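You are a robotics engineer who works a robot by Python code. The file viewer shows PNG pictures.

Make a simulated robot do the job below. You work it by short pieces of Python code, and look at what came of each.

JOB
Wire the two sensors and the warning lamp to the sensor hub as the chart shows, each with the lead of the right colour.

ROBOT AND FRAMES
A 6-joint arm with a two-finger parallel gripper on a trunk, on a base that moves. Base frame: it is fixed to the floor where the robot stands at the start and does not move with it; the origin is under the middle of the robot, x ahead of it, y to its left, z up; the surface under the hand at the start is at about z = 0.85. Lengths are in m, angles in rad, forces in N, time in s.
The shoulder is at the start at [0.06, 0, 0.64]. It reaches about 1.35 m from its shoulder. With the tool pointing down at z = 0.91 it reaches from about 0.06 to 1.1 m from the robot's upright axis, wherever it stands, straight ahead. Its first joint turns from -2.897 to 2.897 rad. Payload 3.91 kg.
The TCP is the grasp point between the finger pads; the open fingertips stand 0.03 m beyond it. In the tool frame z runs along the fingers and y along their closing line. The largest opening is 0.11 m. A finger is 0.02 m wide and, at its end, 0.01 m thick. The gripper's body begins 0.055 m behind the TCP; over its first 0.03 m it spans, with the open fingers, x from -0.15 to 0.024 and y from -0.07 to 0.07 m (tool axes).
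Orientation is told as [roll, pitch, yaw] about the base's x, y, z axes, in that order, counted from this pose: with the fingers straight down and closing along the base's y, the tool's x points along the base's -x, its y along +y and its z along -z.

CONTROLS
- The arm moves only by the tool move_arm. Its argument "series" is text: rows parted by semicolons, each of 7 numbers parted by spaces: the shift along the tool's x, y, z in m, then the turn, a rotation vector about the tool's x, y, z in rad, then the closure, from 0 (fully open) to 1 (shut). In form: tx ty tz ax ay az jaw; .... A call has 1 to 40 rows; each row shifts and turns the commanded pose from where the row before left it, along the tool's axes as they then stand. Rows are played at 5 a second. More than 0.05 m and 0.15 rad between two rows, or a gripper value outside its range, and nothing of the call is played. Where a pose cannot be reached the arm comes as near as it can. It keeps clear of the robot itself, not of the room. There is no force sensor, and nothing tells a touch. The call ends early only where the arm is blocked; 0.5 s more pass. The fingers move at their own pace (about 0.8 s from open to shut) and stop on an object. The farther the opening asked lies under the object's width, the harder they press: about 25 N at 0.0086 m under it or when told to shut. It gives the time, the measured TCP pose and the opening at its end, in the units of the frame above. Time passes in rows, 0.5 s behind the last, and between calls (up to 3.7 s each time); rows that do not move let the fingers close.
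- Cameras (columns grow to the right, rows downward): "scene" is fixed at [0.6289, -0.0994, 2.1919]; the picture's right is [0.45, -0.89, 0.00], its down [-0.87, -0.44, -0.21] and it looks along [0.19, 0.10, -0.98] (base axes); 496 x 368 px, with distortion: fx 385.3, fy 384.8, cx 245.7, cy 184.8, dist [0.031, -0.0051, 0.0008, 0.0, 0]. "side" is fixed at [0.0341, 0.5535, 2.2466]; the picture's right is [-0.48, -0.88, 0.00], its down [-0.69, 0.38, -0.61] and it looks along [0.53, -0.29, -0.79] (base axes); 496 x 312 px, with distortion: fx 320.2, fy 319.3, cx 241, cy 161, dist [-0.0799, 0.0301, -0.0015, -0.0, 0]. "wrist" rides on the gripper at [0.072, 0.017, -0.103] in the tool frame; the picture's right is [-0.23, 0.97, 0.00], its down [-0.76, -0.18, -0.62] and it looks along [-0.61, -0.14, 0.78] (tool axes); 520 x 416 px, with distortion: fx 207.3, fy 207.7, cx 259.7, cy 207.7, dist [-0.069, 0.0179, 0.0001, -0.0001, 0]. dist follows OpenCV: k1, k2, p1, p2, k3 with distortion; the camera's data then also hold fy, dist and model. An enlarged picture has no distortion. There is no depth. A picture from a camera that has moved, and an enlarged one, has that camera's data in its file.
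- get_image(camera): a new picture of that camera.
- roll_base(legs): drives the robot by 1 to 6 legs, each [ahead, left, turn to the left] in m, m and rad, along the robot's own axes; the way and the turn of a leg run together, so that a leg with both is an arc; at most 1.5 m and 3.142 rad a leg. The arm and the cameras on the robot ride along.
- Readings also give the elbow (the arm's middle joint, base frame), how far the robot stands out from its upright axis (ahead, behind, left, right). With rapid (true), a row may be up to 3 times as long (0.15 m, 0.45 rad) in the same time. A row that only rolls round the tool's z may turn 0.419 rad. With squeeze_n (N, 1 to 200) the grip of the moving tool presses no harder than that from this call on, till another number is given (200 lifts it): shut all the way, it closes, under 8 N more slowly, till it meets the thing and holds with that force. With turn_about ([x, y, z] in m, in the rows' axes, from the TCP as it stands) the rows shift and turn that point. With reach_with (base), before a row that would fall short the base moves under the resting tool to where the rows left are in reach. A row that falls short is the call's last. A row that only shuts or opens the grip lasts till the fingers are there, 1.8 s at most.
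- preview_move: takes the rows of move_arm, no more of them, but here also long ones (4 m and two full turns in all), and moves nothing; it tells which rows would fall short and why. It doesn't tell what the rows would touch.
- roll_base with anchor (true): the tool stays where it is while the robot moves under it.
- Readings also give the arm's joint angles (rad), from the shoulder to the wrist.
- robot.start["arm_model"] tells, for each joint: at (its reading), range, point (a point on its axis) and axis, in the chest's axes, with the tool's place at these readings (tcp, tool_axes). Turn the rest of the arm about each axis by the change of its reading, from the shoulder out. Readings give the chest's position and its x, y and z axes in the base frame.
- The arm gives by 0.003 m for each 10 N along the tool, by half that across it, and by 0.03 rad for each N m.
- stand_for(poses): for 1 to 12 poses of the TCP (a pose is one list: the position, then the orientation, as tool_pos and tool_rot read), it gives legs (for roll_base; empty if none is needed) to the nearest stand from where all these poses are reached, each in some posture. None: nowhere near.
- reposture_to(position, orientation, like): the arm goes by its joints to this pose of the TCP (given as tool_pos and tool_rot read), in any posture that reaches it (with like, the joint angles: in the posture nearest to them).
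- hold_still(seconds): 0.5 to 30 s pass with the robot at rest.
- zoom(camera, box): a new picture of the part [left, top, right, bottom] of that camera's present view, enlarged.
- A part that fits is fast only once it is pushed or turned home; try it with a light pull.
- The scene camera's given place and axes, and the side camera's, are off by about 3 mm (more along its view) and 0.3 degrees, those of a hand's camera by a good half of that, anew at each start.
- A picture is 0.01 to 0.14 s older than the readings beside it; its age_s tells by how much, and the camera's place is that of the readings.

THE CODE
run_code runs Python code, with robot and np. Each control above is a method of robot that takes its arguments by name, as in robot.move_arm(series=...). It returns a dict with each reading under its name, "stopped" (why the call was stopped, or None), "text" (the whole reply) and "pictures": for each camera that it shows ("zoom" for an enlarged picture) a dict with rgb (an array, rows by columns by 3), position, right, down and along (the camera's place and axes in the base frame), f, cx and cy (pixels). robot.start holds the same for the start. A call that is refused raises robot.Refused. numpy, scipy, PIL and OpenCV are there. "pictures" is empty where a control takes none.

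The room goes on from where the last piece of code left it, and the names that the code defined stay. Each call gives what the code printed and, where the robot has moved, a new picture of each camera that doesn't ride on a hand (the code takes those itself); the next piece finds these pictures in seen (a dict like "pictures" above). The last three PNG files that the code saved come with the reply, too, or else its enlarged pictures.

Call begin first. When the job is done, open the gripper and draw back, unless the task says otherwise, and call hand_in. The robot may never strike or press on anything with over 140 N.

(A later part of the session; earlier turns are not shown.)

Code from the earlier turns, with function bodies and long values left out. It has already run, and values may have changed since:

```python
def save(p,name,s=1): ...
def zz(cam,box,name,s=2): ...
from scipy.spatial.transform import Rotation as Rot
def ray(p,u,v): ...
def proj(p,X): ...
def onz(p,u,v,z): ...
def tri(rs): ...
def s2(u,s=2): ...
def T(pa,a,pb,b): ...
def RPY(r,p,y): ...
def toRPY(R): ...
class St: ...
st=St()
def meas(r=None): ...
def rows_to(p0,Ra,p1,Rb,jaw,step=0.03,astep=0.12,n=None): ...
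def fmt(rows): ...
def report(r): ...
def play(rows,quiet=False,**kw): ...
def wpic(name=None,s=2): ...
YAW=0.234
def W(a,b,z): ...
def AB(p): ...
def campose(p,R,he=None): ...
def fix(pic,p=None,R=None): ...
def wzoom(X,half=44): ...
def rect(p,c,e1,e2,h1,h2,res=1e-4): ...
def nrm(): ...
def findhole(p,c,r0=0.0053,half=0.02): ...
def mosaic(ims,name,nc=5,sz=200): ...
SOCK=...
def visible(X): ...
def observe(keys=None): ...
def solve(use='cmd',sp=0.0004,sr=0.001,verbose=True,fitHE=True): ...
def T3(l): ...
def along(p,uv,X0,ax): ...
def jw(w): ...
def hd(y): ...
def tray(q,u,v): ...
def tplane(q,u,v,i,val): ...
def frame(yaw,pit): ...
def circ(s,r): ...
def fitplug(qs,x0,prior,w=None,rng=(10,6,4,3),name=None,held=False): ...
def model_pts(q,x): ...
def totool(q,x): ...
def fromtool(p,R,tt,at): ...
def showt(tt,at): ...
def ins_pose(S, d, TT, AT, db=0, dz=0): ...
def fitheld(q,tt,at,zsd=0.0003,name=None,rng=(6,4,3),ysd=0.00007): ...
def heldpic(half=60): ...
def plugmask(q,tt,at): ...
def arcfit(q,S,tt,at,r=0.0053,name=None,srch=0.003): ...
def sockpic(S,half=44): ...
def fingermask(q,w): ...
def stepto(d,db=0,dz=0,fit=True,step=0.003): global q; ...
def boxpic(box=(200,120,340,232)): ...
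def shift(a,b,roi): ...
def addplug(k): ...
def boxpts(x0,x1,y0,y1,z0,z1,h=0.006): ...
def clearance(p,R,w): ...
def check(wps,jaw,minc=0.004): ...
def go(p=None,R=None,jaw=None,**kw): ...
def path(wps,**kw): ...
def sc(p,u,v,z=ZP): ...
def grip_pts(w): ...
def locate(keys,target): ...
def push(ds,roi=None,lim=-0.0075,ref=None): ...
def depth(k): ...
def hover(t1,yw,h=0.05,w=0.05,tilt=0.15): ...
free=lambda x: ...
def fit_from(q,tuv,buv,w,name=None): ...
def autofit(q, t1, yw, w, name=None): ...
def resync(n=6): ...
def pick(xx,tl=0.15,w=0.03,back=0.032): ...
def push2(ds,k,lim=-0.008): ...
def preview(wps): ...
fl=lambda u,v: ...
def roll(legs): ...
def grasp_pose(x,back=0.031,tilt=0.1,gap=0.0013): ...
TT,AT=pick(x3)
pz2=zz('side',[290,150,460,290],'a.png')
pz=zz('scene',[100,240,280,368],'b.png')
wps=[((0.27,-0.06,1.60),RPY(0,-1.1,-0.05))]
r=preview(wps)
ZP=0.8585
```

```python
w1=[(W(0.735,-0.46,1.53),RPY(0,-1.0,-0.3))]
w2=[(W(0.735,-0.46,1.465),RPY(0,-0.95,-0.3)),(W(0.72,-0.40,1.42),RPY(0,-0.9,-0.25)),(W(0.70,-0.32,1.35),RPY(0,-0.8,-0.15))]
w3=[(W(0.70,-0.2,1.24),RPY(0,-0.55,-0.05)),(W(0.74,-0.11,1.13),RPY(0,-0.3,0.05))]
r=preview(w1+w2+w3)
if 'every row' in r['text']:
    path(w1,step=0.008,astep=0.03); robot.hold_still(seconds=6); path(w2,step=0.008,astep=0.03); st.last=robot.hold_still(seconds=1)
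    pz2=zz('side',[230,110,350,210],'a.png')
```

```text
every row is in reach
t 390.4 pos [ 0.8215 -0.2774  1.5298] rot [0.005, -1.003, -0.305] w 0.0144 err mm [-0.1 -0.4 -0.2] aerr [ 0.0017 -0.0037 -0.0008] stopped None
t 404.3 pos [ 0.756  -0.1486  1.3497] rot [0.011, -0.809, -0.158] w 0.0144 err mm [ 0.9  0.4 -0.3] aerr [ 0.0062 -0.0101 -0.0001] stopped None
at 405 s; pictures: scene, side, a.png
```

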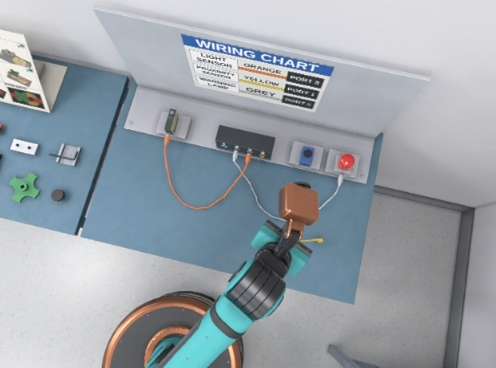

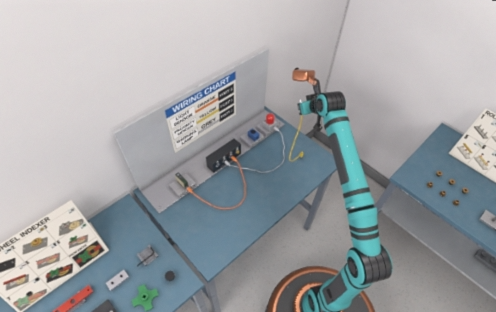

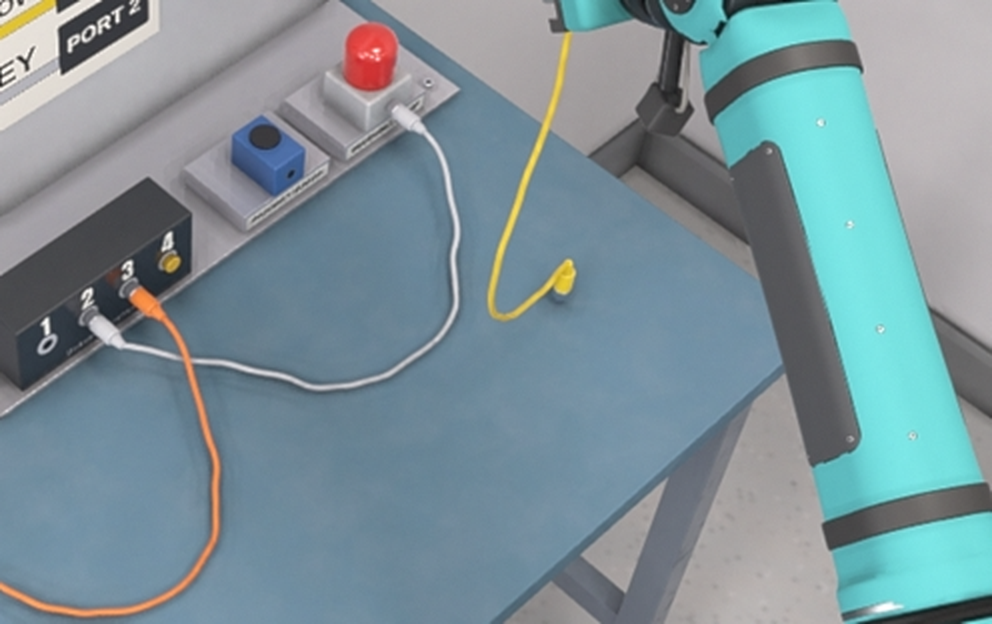

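```python
w3=[(W(0.695,-0.19,1.25),RPY(0,-0.55,-0.05)),(W(0.73,-0.09,1.13),RPY(0,-0.3,0.05))]
path(w3,step=0.01,astep=0.04); st.last=robot.hold_still(seconds=1)
pz2=zz('side',[200,110,350,220],'a.png'); pz=zz('scene',[200,150,380,284],'b.png')
```

```text
t 412.8 pos [0.733  0.0835 1.1309] rot [0.003, -0.307, 0.052] w 0.0144 err mm [2.  1.8 0.9] aerr [ 0.0032 -0.0068  0.0029] stopped None
at 414 s; pictures: scene, side, a.png, b.png
```

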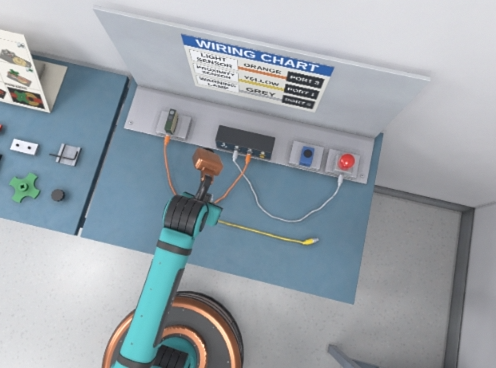

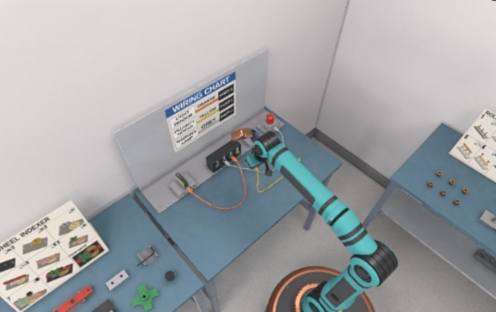

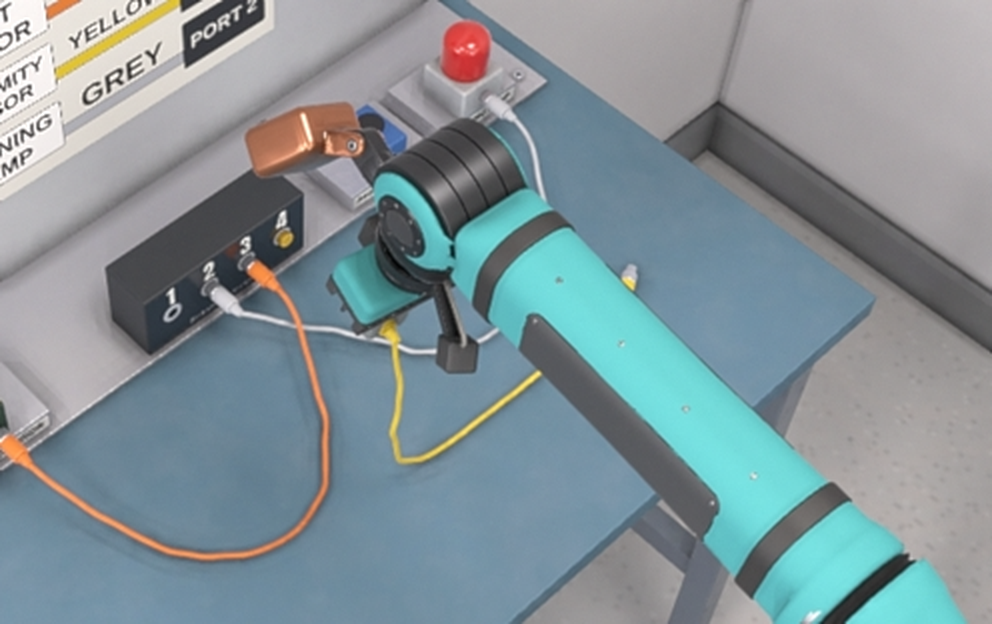

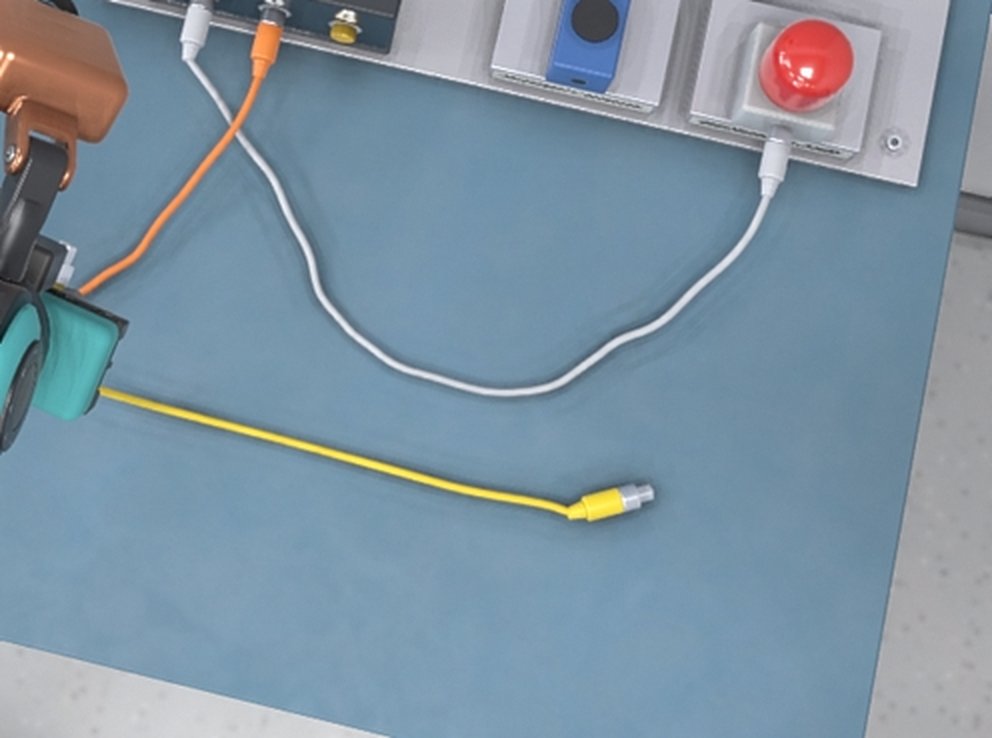

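```python
path([(W(0.81,-0.055,1.03),RPY(0,-0.2,YAW-0.05)),(W(0.885,-0.055,0.95),RPY(0,-0.17,YAW))],step=0.01,astep=0.04)
resync()
TT,AT=fitheld(heldpic(),TT,AT,name='c.png')
S=SOCK['p1'].copy(); p_,R_=ins_pose(S,-0.018,TT,AT,db=0.010); go(p_,R_,step=0.008); st.last=robot.hold_still(seconds=0.6); report(st.last)
D,ims=locate(['p1','prox'],'p1')
q=sockpic(S); X,im=arcfit(q,S,TT,AT,srch=0.005)
mosaic(ims+[im],'a.png',3,330); wpic('b.png')
```

```text
t 420.1 pos [0.8777 0.1533 0.9519] rot [0.005, -0.182, 0.236] w 0.0144 err mm [4.1 1.6 1.9] aerr [ 0.0076 -0.0105  0.0029] stopped None
offset [3.233  1.7458 2.8667] sd [0.2925 0.562  0.7696] ang [ 0.0042 -0.0036  0.0017]
held tip [-31.48  -0.67  28.48] mm axis [-0.9885 -0.0011  0.151 ] graspz 23.67 1.0 95
t 429.3 pos [0.9137 0.1616 0.9227] rot [0.002, -0.162, 0.238] w 0.0144 err mm [-0.4 -1.1 -1.8] aerr [ 0.0044 -0.0097  0.0063] stopped None
t 429.9 pos [0.9135 0.1616 0.9228] rot [0.002, -0.164, 0.238] w 0.0144 err mm [-0.6 -1.1 -1.7] aerr [ 0.0048 -0.0116  0.0063] stopped None
   p1 [ 0.9803 -0.0639  0.9019] r 5.40 res 0.05
   prox [ 0.9796 -0.3537  0.902 ] r 5.35 res 0.06
-> p1 [ 0.9804 -0.064   0.9012] [0.0005, 0.0005]
hole [ 0.9803 -0.0639  0.9018] n 79 rfree 5.40 tip-hole mm [-18.     9.42  -0.7 ]
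at 430 s; pictures: scene, side, c.png, a.png, b.png
```

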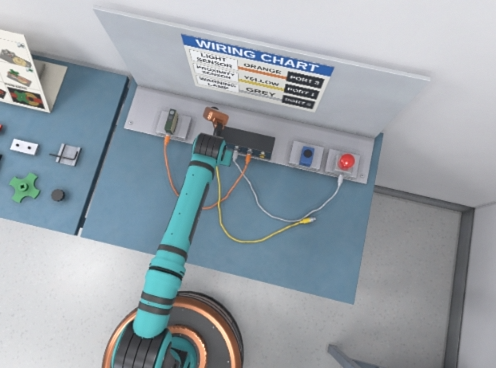

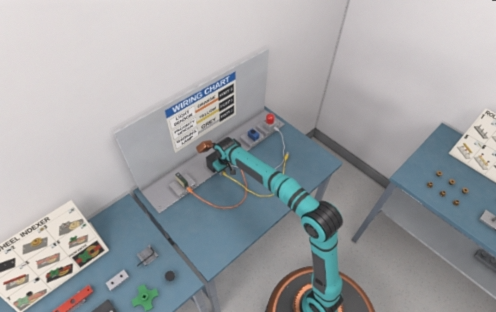

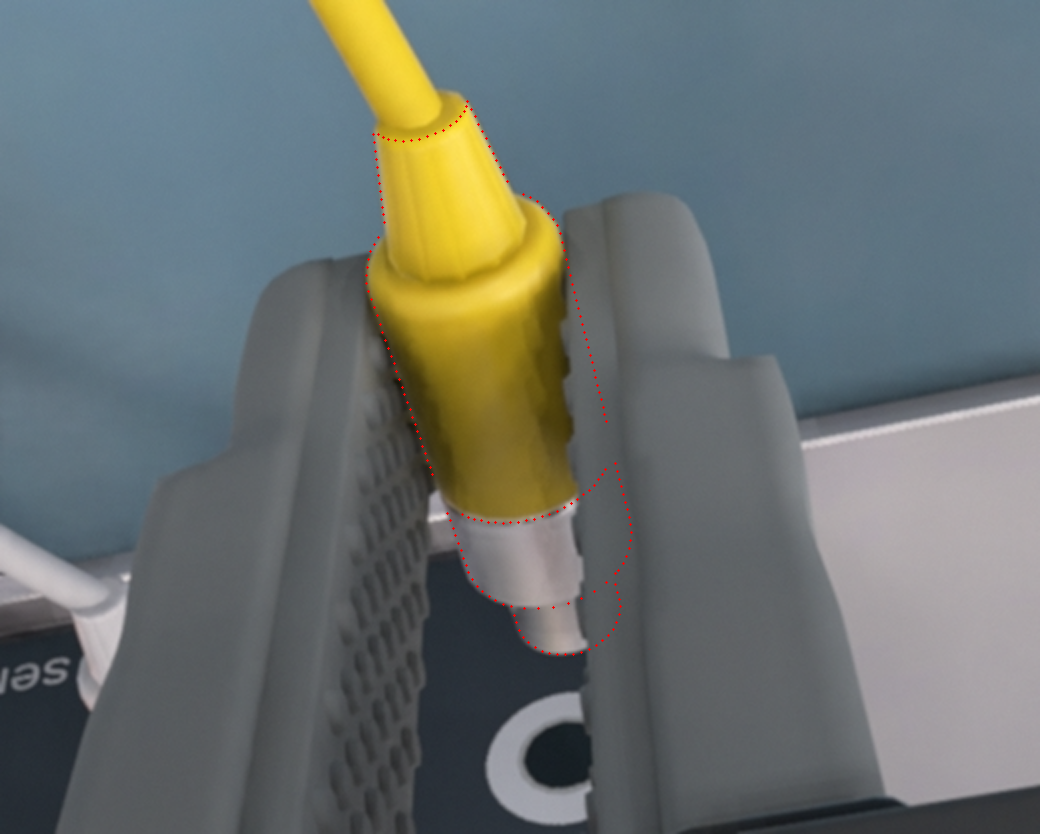

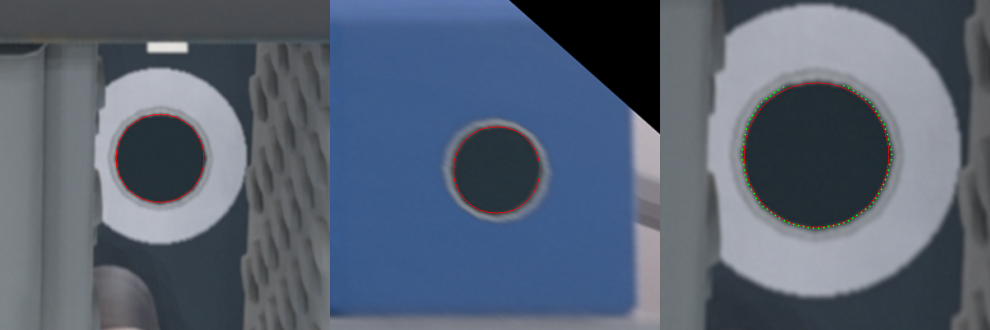

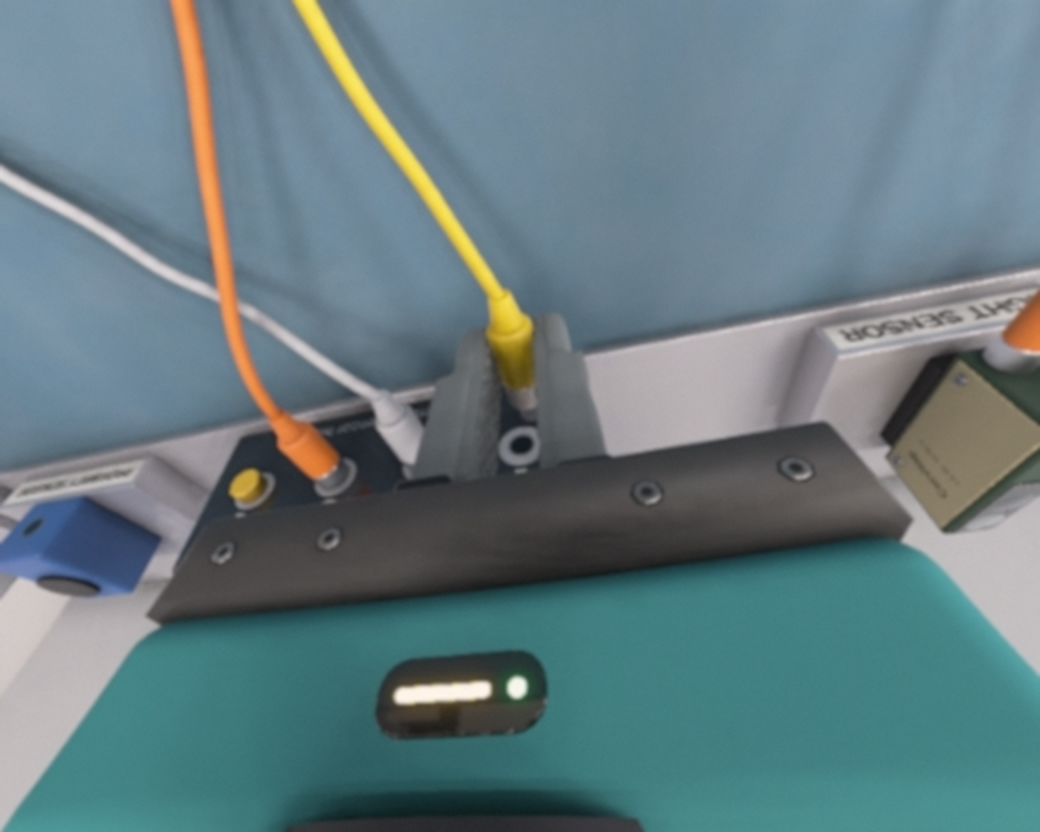

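```python
st.R=Rot.from_rotvec([0.0045,-0.008,0.004]).as_matrix()@st.R
TT=np.array([-0.0314,-0.0007,0.0287]); AT=np.array([-0.9874,0,0.158])
p_,R_=ins_pose(S,-0.015,TT,AT,db=0.010); go(p_,R_,step=0.008); st.last=robot.hold_still(seconds=0.6); report(st.last)
D,ims=locate(['p1','prox'],'p1')
S=W(AB(D)[0],AB(D)[1],D[2]+0.0004); ims=[]
X=stepto(-0.008,step=0.006); S[:]=0.5*(S+X); X=stepto(-0.004); S[:]=0.5*(S+X); X=stepto(-0.002); S[:]=0.5*(S+X); X=stepto(-0.0005)
mosaic(ims,'a.png',4,260)
```

```text
t 430.4 pos [0.9163 0.1644 0.924 ] rot [-0.002, -0.153, 0.229] w 0.0144 err mm [-0.6  1.  -0.5] aerr [-0.0032  0.0051 -0.0033] stopped None
t 431.0 pos [0.9162 0.1643 0.9242] rot [-0.002, -0.153, 0.229] w 0.0144 err mm [-0.7  0.9 -0.3] aerr [-0.0032  0.0051 -0.0033] stopped None
   p1 [ 0.9803 -0.0643  0.9023] r 5.35 res 0.06
   prox [ 0.9796 -0.3483  0.9037] r 5.15 res 0.12
-> p1 [ 0.9828 -0.0648  0.9002] [0.0, 0.0]
d -8.0 meas-cmd [ 0.8  0.3 -1.3] [-0.002, -0.153, 0.229] 0.0144
hole [ 0.9828 -0.0646  0.9006] n 25 rfree 5.08 tip-hole mm [-8.   -0.26 -0.06]
d -4.0 meas-cmd [ 0.7 -0.7 -1. ] [-0.002, -0.153, 0.229] 0.0144
hole [ 0.9828 -0.0647  0.8996] n 19 rfree 5.70 tip-hole mm [-4.    0.01  0.99]
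d -2.0 meas-cmd [ 1.1  1.  -0.6] [-0.002, -0.153, 0.229] 0.0144
hole [ 0.9828 -0.0651  0.9003] n 22 rfree 5.39 tip-hole mm [-2.    0.36 -0.22]
d -0.5 meas-cmd [-0.2  0.1 -0.9] [-0.002, -0.155, 0.229] 0.0144
hole [ 0.9828 -0.0652  0.9001] n 20 rfree 5.78 tip-hole mm [-0.5   0.3   0.14]
at 436 s; pictures: scene, side, a.png
```

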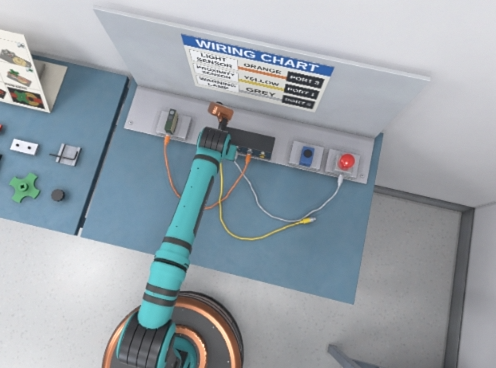

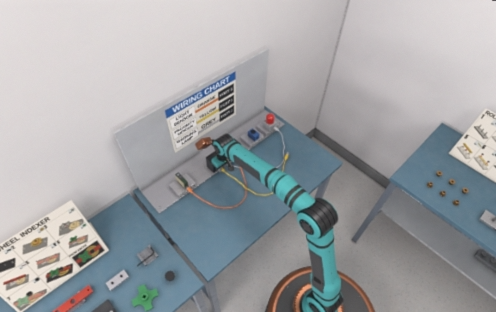

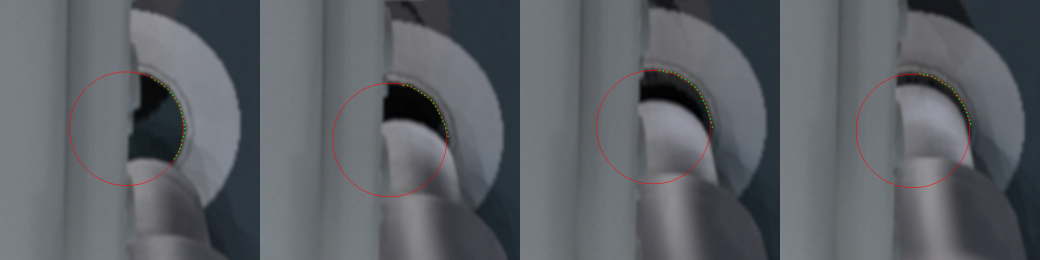

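```python
S=S+W(0,0,0.0003)
raw,b=push([0.001,0.003,0.005,0.007],lim=-0.0045); mosaic(raw,'b.png',2,520); save(b,'c.png',2)
```

```text
d 1.0 meas-cmd [-0.1  0.4  0.1] [-0.001, -0.151, 0.23] 0.0144
d 3.0 meas-cmd [-1.1 -0.   0.7] [-0.001, -0.151, 0.23] 0.0144
d 5.0 meas-cmd [-0.5  0.4 -0. ] [-0.001, -0.149, 0.23] 0.0144
d 7.0 meas-cmd [-2.5  0.2 -1.6] [0.001, -0.144, 0.23] 0.0144
at 440 s; pictures: scene, side, b.png, c.png
```

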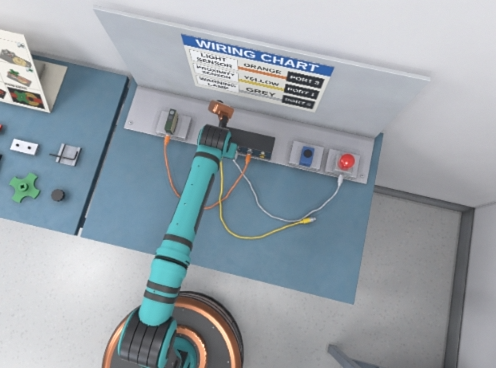

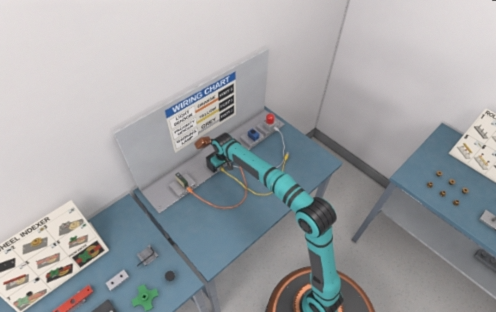

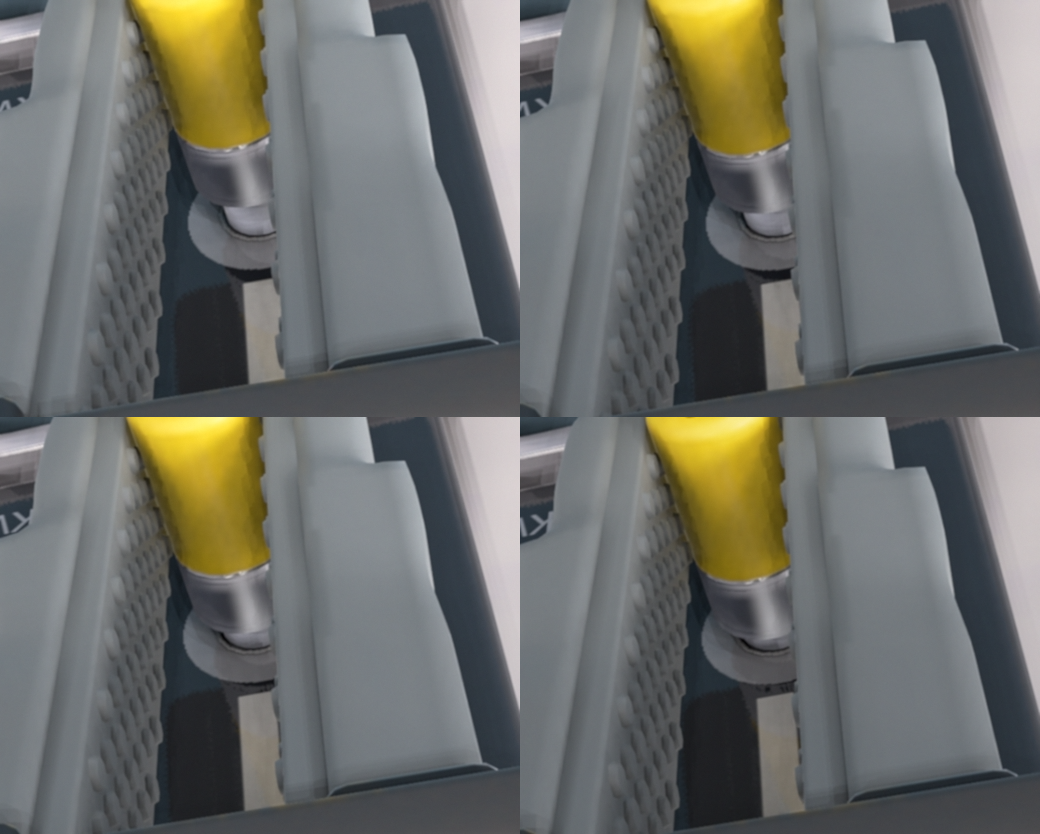

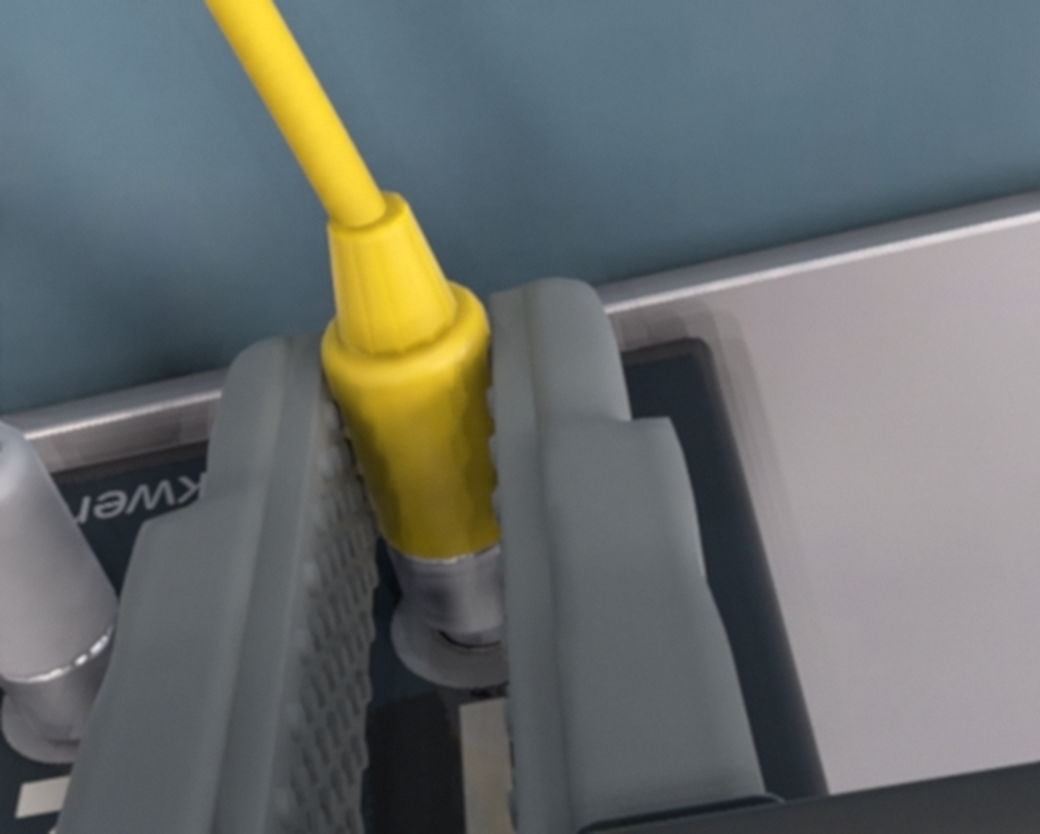

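```python
raw,b=push([0.007,0.0095,0.012,0.014,0.0155,0.0105,0.0085,0.0155,0.0103],roi=(315,150,375,200),lim=-0.0075); save(b,'c.png',2)
```

```text
d 7.0 meas-cmd [-2.4  0.1 -1.6] [0.001, -0.144, 0.23] 0.0144
d 9.5 meas-cmd [-1.2 -0.1 -0.9] [0.001, -0.146, 0.231] 0.0144
     shift [-1.57, -10.98, 1.0]
d 12.0 meas-cmd [-2.4  0.7 -0.8] [-0.001, -0.144, 0.231] 0.0144
     shift [-0.37, -4.29, 1.0]
d 14.0 meas-cmd [-4.2  0.6 -0.6] [0.0, -0.136, 0.232] 0.0144
     shift [0.13, 0.81, 1.0]
d 15.5 meas-cmd [-5.6  0.6 -0.5] [0.0, -0.135, 0.232] 0.0144
     shift [0.01, 0.32, 1.0]
d 10.5 meas-cmd [-1.   0.6 -0.9] [0.0, -0.149, 0.23] 0.0144
     shift [-0.21, -1.66, 1.0]
d 8.5 meas-cmd [ 0.7  0.7 -1.2] [-0.002, -0.155, 0.229] 0.0144
     shift [0.05, -1.05, 1.0]
d 15.5 meas-cmd [-5.6  0.6 -0.5] [0.0, -0.135, 0.23] 0.0144
     shift [0.32, 2.61, 1.0]
d 10.3 meas-cmd [-0.8  0.6 -0.9] [-0.002, -0.148, 0.232] 0.0144
     shift [-0.26, -1.76, 1.0]
at 450 s; pictures: scene, side, c.png
```

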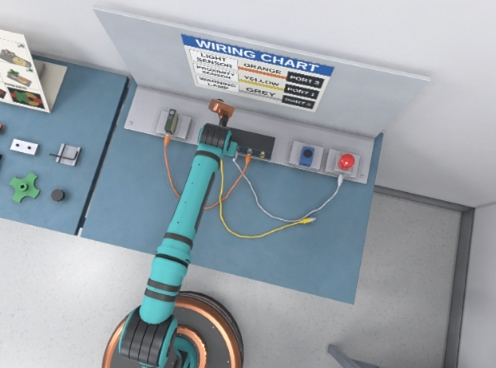

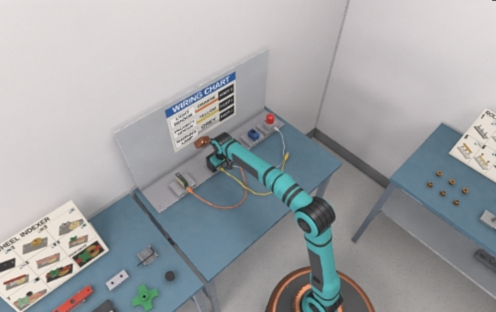

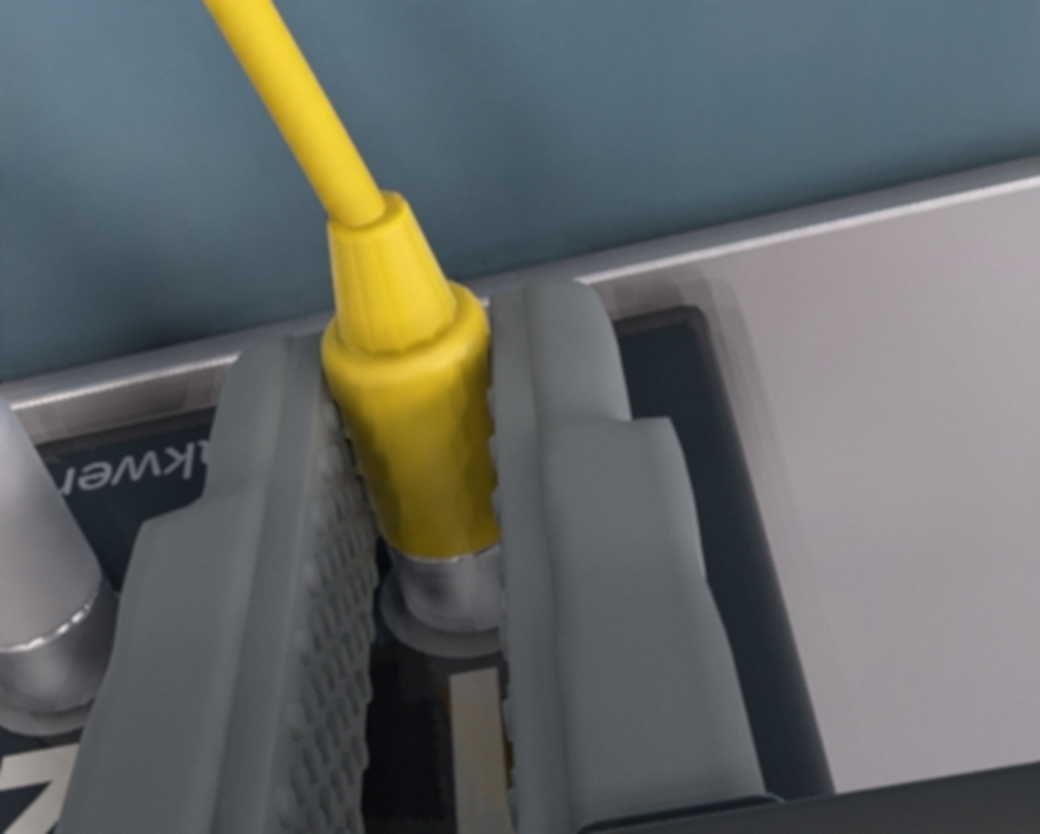

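```python
go(jaw=jw(0.027),n=3); go(st.p+W(-0.006,0,0.055),step=0.01); addplug('p1'); st.last=robot.hold_still(seconds=1.5)
q=wzoom(W(0.96,-0.10,0.9012),70); save(q,'a.png',2)
pz=zz('scene',[255,180,345,247],'b.png')
```

```text
t 451.0 pos [0.9472 0.1591 0.9235] rot [0.001, -0.156, 0.231] w 0.0271 err mm [ 0.9 -0.6 -0.4] aerr [ 0.0003  0.0028 -0.0008] stopped None
t 452.7 pos [0.9396 0.1582 0.9779] rot [0.001, -0.156, 0.231] w 0.0271 err mm [-0.9 -0.1 -1. ] aerr [ 0.0003  0.0028 -0.0008] stopped None
at 454 s; pictures: scene, side, a.png, b.png
```

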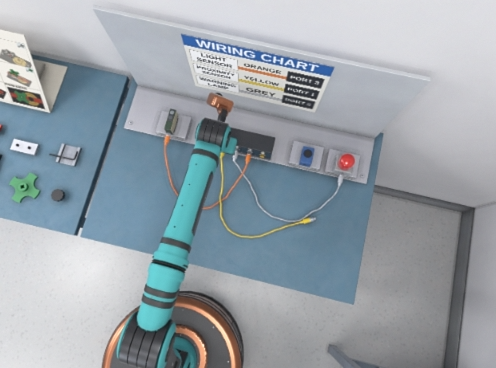

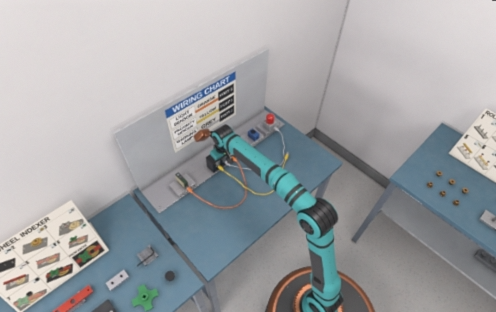

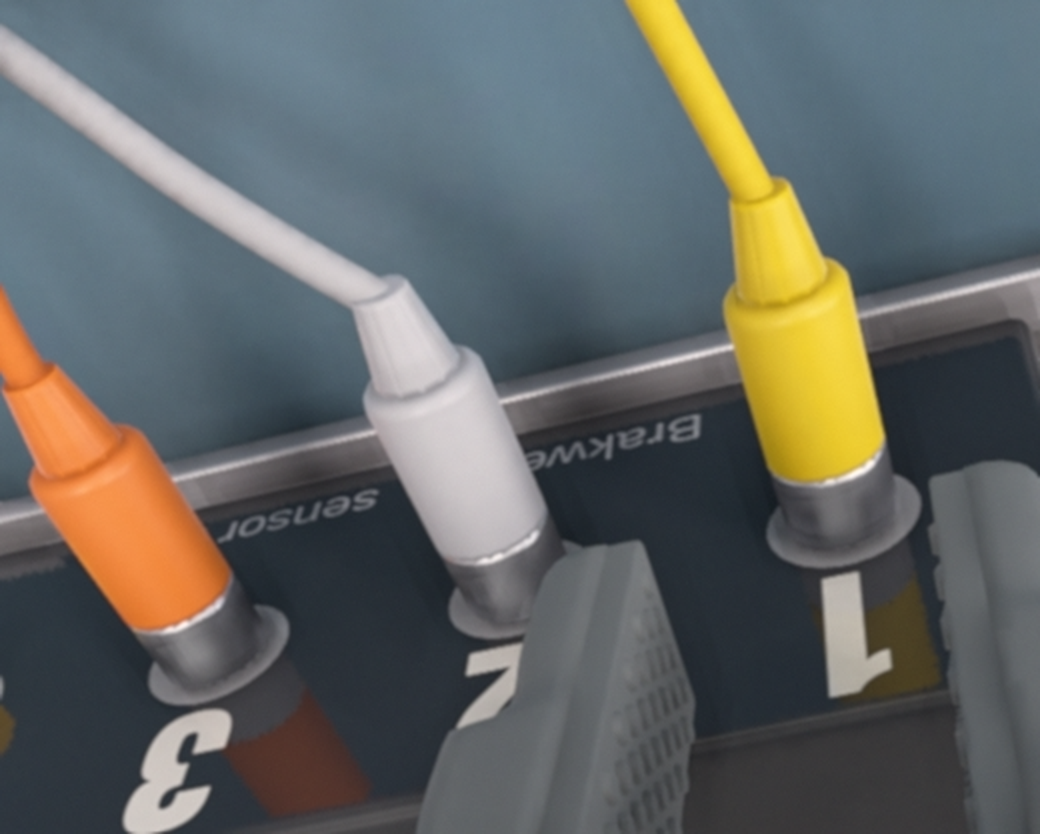

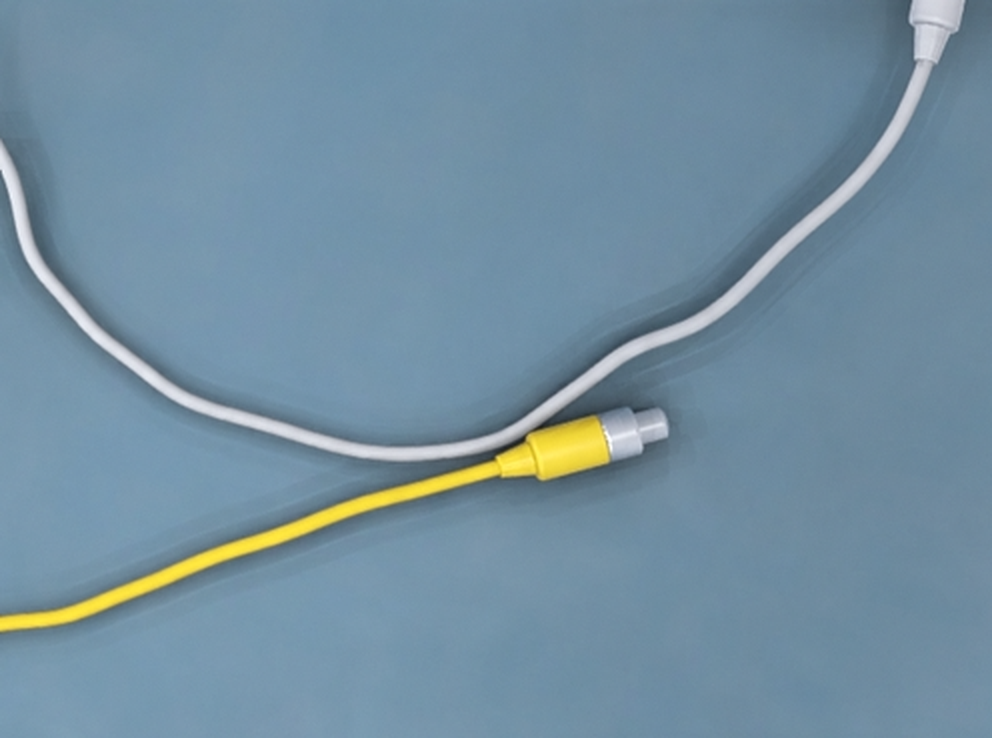

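```python
t1,b1=sc(pz,666,423),sc(pz,499,465); yw=np.arctan2(*(t1-b1)[1::-1]); print(AB(t1),AB(b1),yw-YAW)
path([(W(0.87,-0.12,1.0),RPY(0,-0.15,YAW-0.2)),(W(0.81,-0.33,0.98),RPY(0,-0.15,YAW-1.0))])
gp,gR=grasp_pose(np.array([*t1[:2],ZP,yw,0]),0.031,0.15)
go(gp+0.025*hd(yw)+[0,0,0.05],gR,jaw=jw(0.07)); st.last=robot.hold_still(seconds=0.6)
q=wzoom(t1-0.015*hd(yw),70); xx=autofit(q,t1,yw,0.07,'a.png')
```

```text
[ 0.8135 -0.4322  0.8585] [ 0.7881 -0.3836  0.8585] -1.0890501760557993
t 457.7 pos [ 0.8645 -0.1331  0.9795] rot [0.0, -0.145, -0.77] w 0.0271 err mm [ 0.1  0.1 -0.5] aerr [ 0.0035  0.0036 -0.004 ] stopped None
t 459.0 pos [ 0.884  -0.2248  0.9322] rot [-0.001, -0.149, -0.856] w 0.0704 err mm [-1.1 -0.3 -0.8] aerr [ 0.0001  0.0014 -0.0011] stopped None
plug [ 0.8149 -0.432   0.8595] -1.0728131979847955 -0.0023957978637364065 0.48 182
at 460 s; pictures: scene, side, a.png
```

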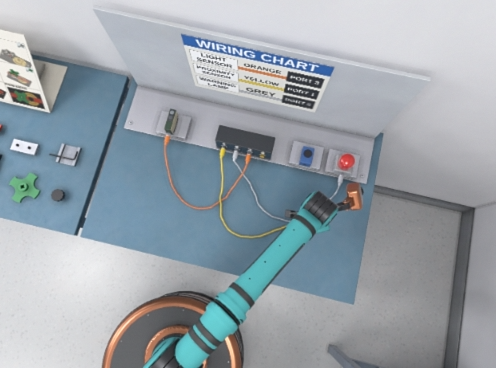

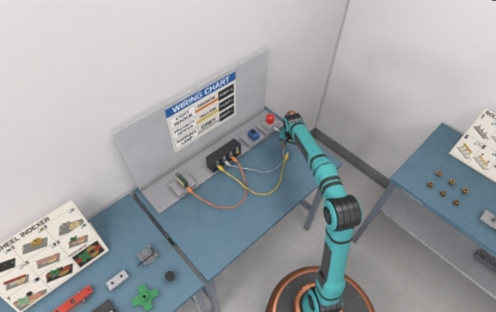

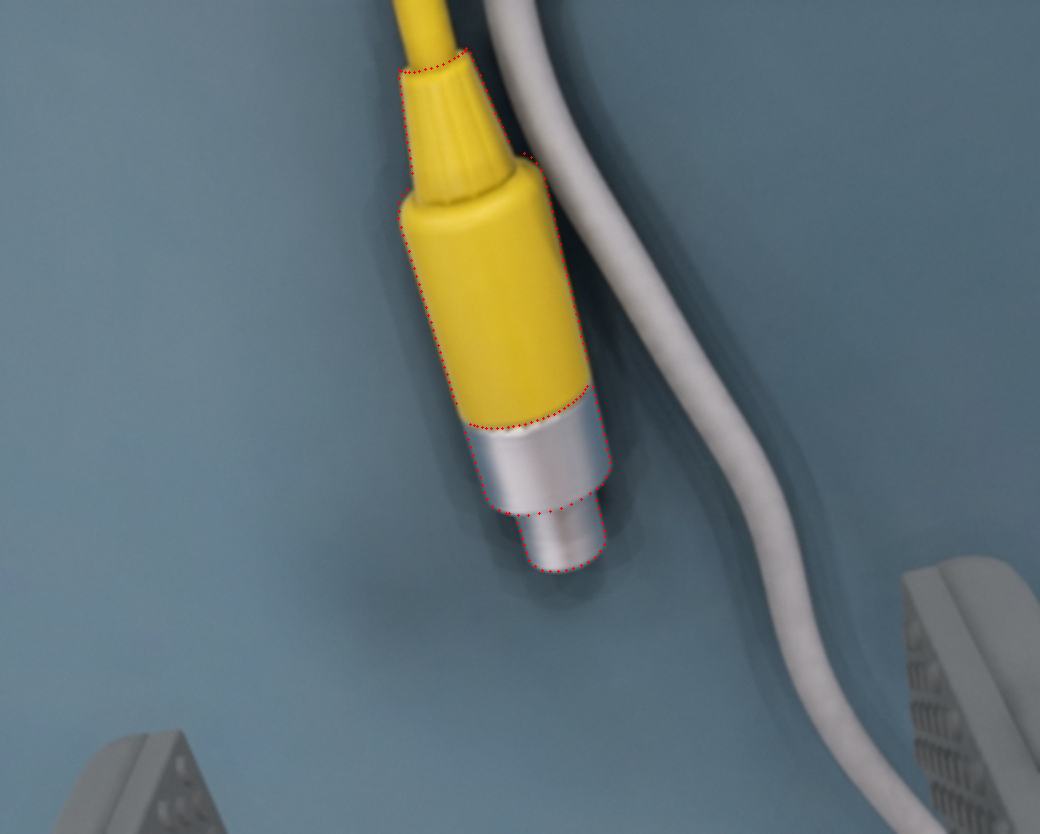

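```python
for uv in[(690,400),(738,480),(762,570),(785,670)]:
    X=onz(q,s2(uv[0]),s2(uv[1]),0.855)-xx[:3]; print(np.round(frame(xx[3],0).T@X*1e3,1))
gp,gR=grasp_pose(xx,0.032,0.15); fw=hd(xx[3]); lf=gR[:,1]; gp=gp+0.00065*lf
go(gp+0.036*fw-0.003*lf+[0,0,0.025],gR,jaw=jw(0.023)); go(gp+0.036*fw-0.003*lf+[0,0,0.0003],step=0.006); st.last=robot.hold_still(seconds=0.5); report(st.last)
q=wzoom(xx[:3]-0.01*fw,60); save(q,'a.png',2)
go(gp+0.034*fw+[0,0,0.0003],step=0.002)
go(gp+0.02*fw+[0,0,0.0003],step=0.003); st.last=robot.hold_still(seconds=0.5)
q=heldpic(); save(q,'b.png',2)
```

```text
[-13.1  18.3  -4.5]
[-1.5 22.3 -4.5]
[11.8 23.3 -4.5]
[28.  24.2 -4.5]
t 460.4 pos [ 0.8899 -0.232   0.9064] rot [-0.002, -0.148, -0.837] w 0.0232 err mm [-1.6  1.2 -1.6] aerr [0.0002 0.0028 0.0015] stopped None
t 461.8 pos [ 0.8913 -0.2343  0.8822] rot [-0.002, -0.148, -0.837] w 0.0232 err mm [-0.2 -1.1 -1.1] aerr [0.0002 0.0028 0.0015] stopped None
t 462.3 pos [ 0.8913 -0.2339  0.8821] rot [-0.002, -0.148, -0.837] w 0.0232 err mm [-0.2 -0.7 -1.2] aerr [0.0002 0.0028 0.0015] stopped None
t 463.1 pos [ 0.8902 -0.231   0.8827] rot [-0.004, -0.148, -0.837] w 0.0232 err mm [-2.2 -1.3 -0.6] aerr [-0.0012  0.0043  0.0012] stopped None
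t 464.4 pos [ 0.8819 -0.22    0.881 ] rot [-0.002, -0.148, -0.837] w 0.0232 err mm [-1.1 -0.8 -2.3] aerr [0.0002 0.0028 0.0015] stopped None
at 465 s; pictures: scene, side, a.png, b.png
```

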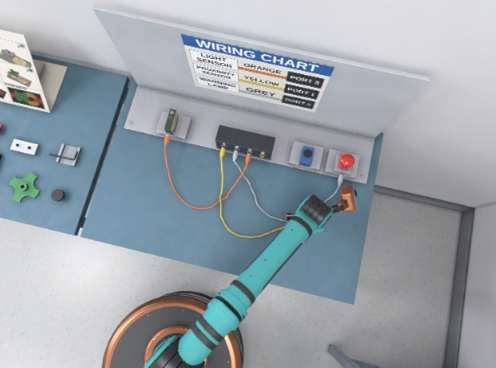

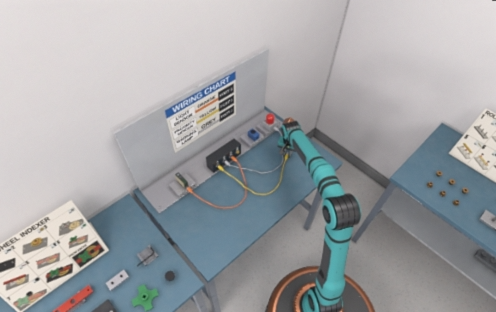

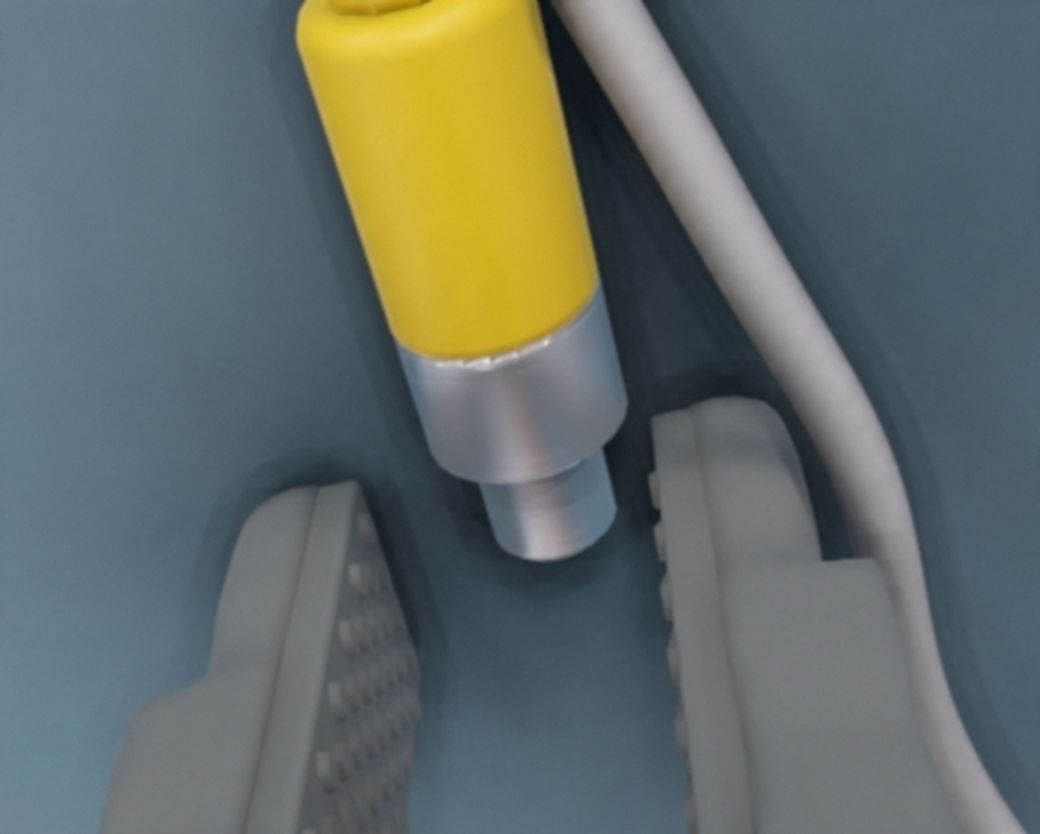

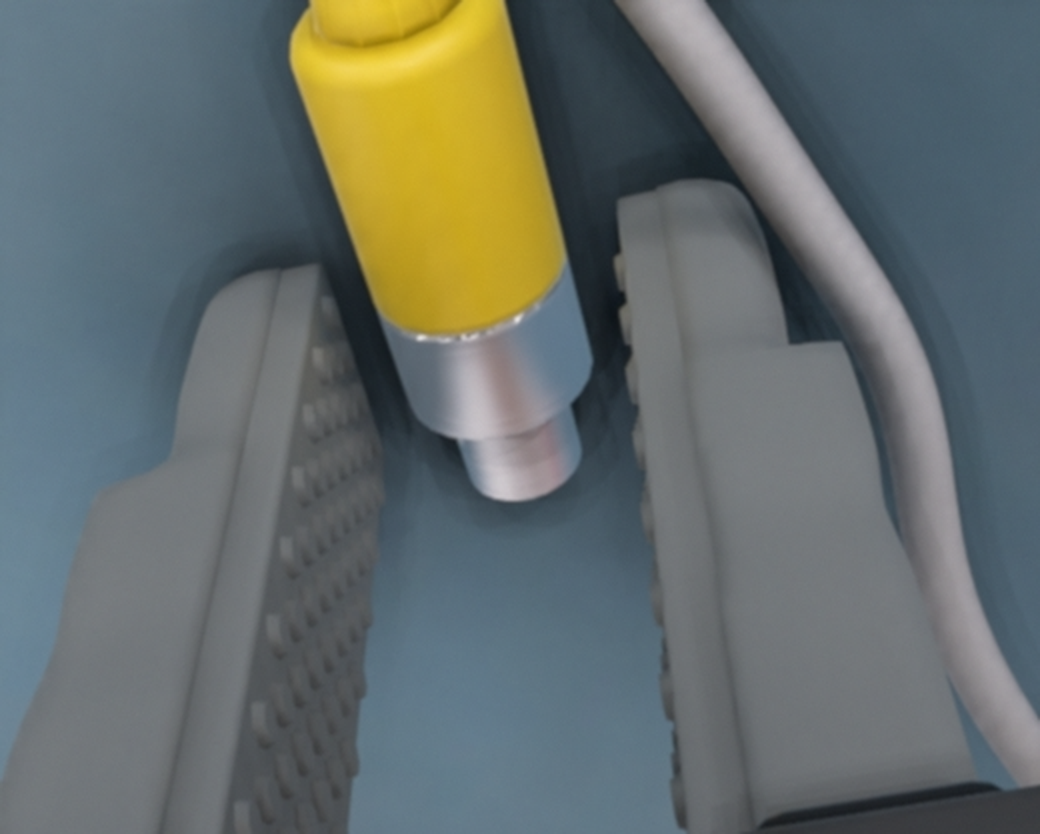

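```python
go(gp+[0,0,0.0005],step=0.003); st.last=robot.hold_still(seconds=0.5); report(st.last)
q0=heldpic(); x0_,e,n=fitplug([q0],xx,lambda x:np.array([(x[2]-np.sin(x[4])*0.03-ZP-0.001)/0.001,(x[4]+0.01)/0.03]),w=0.023,name='b.png',rng=(16,10,6,4,3)); tt0,at0=totool(q0,x0_); print(showt(tt0,at0),x0_[4],e,n)
if abs(tt0[1]+0.0007)<0.003 and -0.036<tt0[0]<-0.028:
    go(jaw=jw(0.019),quiet=True); go(jaw=1.0,quiet=True); st.last=robot.hold_still(seconds=0.5); report(st.last)
    TT,AT=fitheld(heldpic(),tt0,at0,name='a.png')
```

```text
t 466.6 pos [ 0.8688 -0.2047  0.8843] rot [-0.002, -0.148, -0.837] w 0.0232 err mm [-0.8 -0.3  0.8] aerr [0.0002 0.0028 0.0015] stopped None
t 467.1 pos [ 0.8688 -0.2046  0.8844] rot [-0.002, -0.148, -0.837] w 0.0232 err mm [-0.8 -0.2  0.9] aerr [0.0002 0.0028 0.0015] stopped None
tip [-30.36  -0.55  29.1 ] mm axis [-0.9874 -0.0018  0.1583] graspz 24.24 -0.00899149795798054 0.49106279985597323 185
t 468.8 pos [ 0.869  -0.2043  0.8834] rot [-0.004, -0.141, -0.838] w 0.0144 err mm [-0.6  0.1 -0.1] aerr [0.004  0.009  0.0002] stopped None
held tip [-31.35  -0.67  28.63] mm axis [-0.9905 -0.0003  0.1378] graspz 24.27 0.7 84
at 469 s; pictures: scene, side, b.png, a.png
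```

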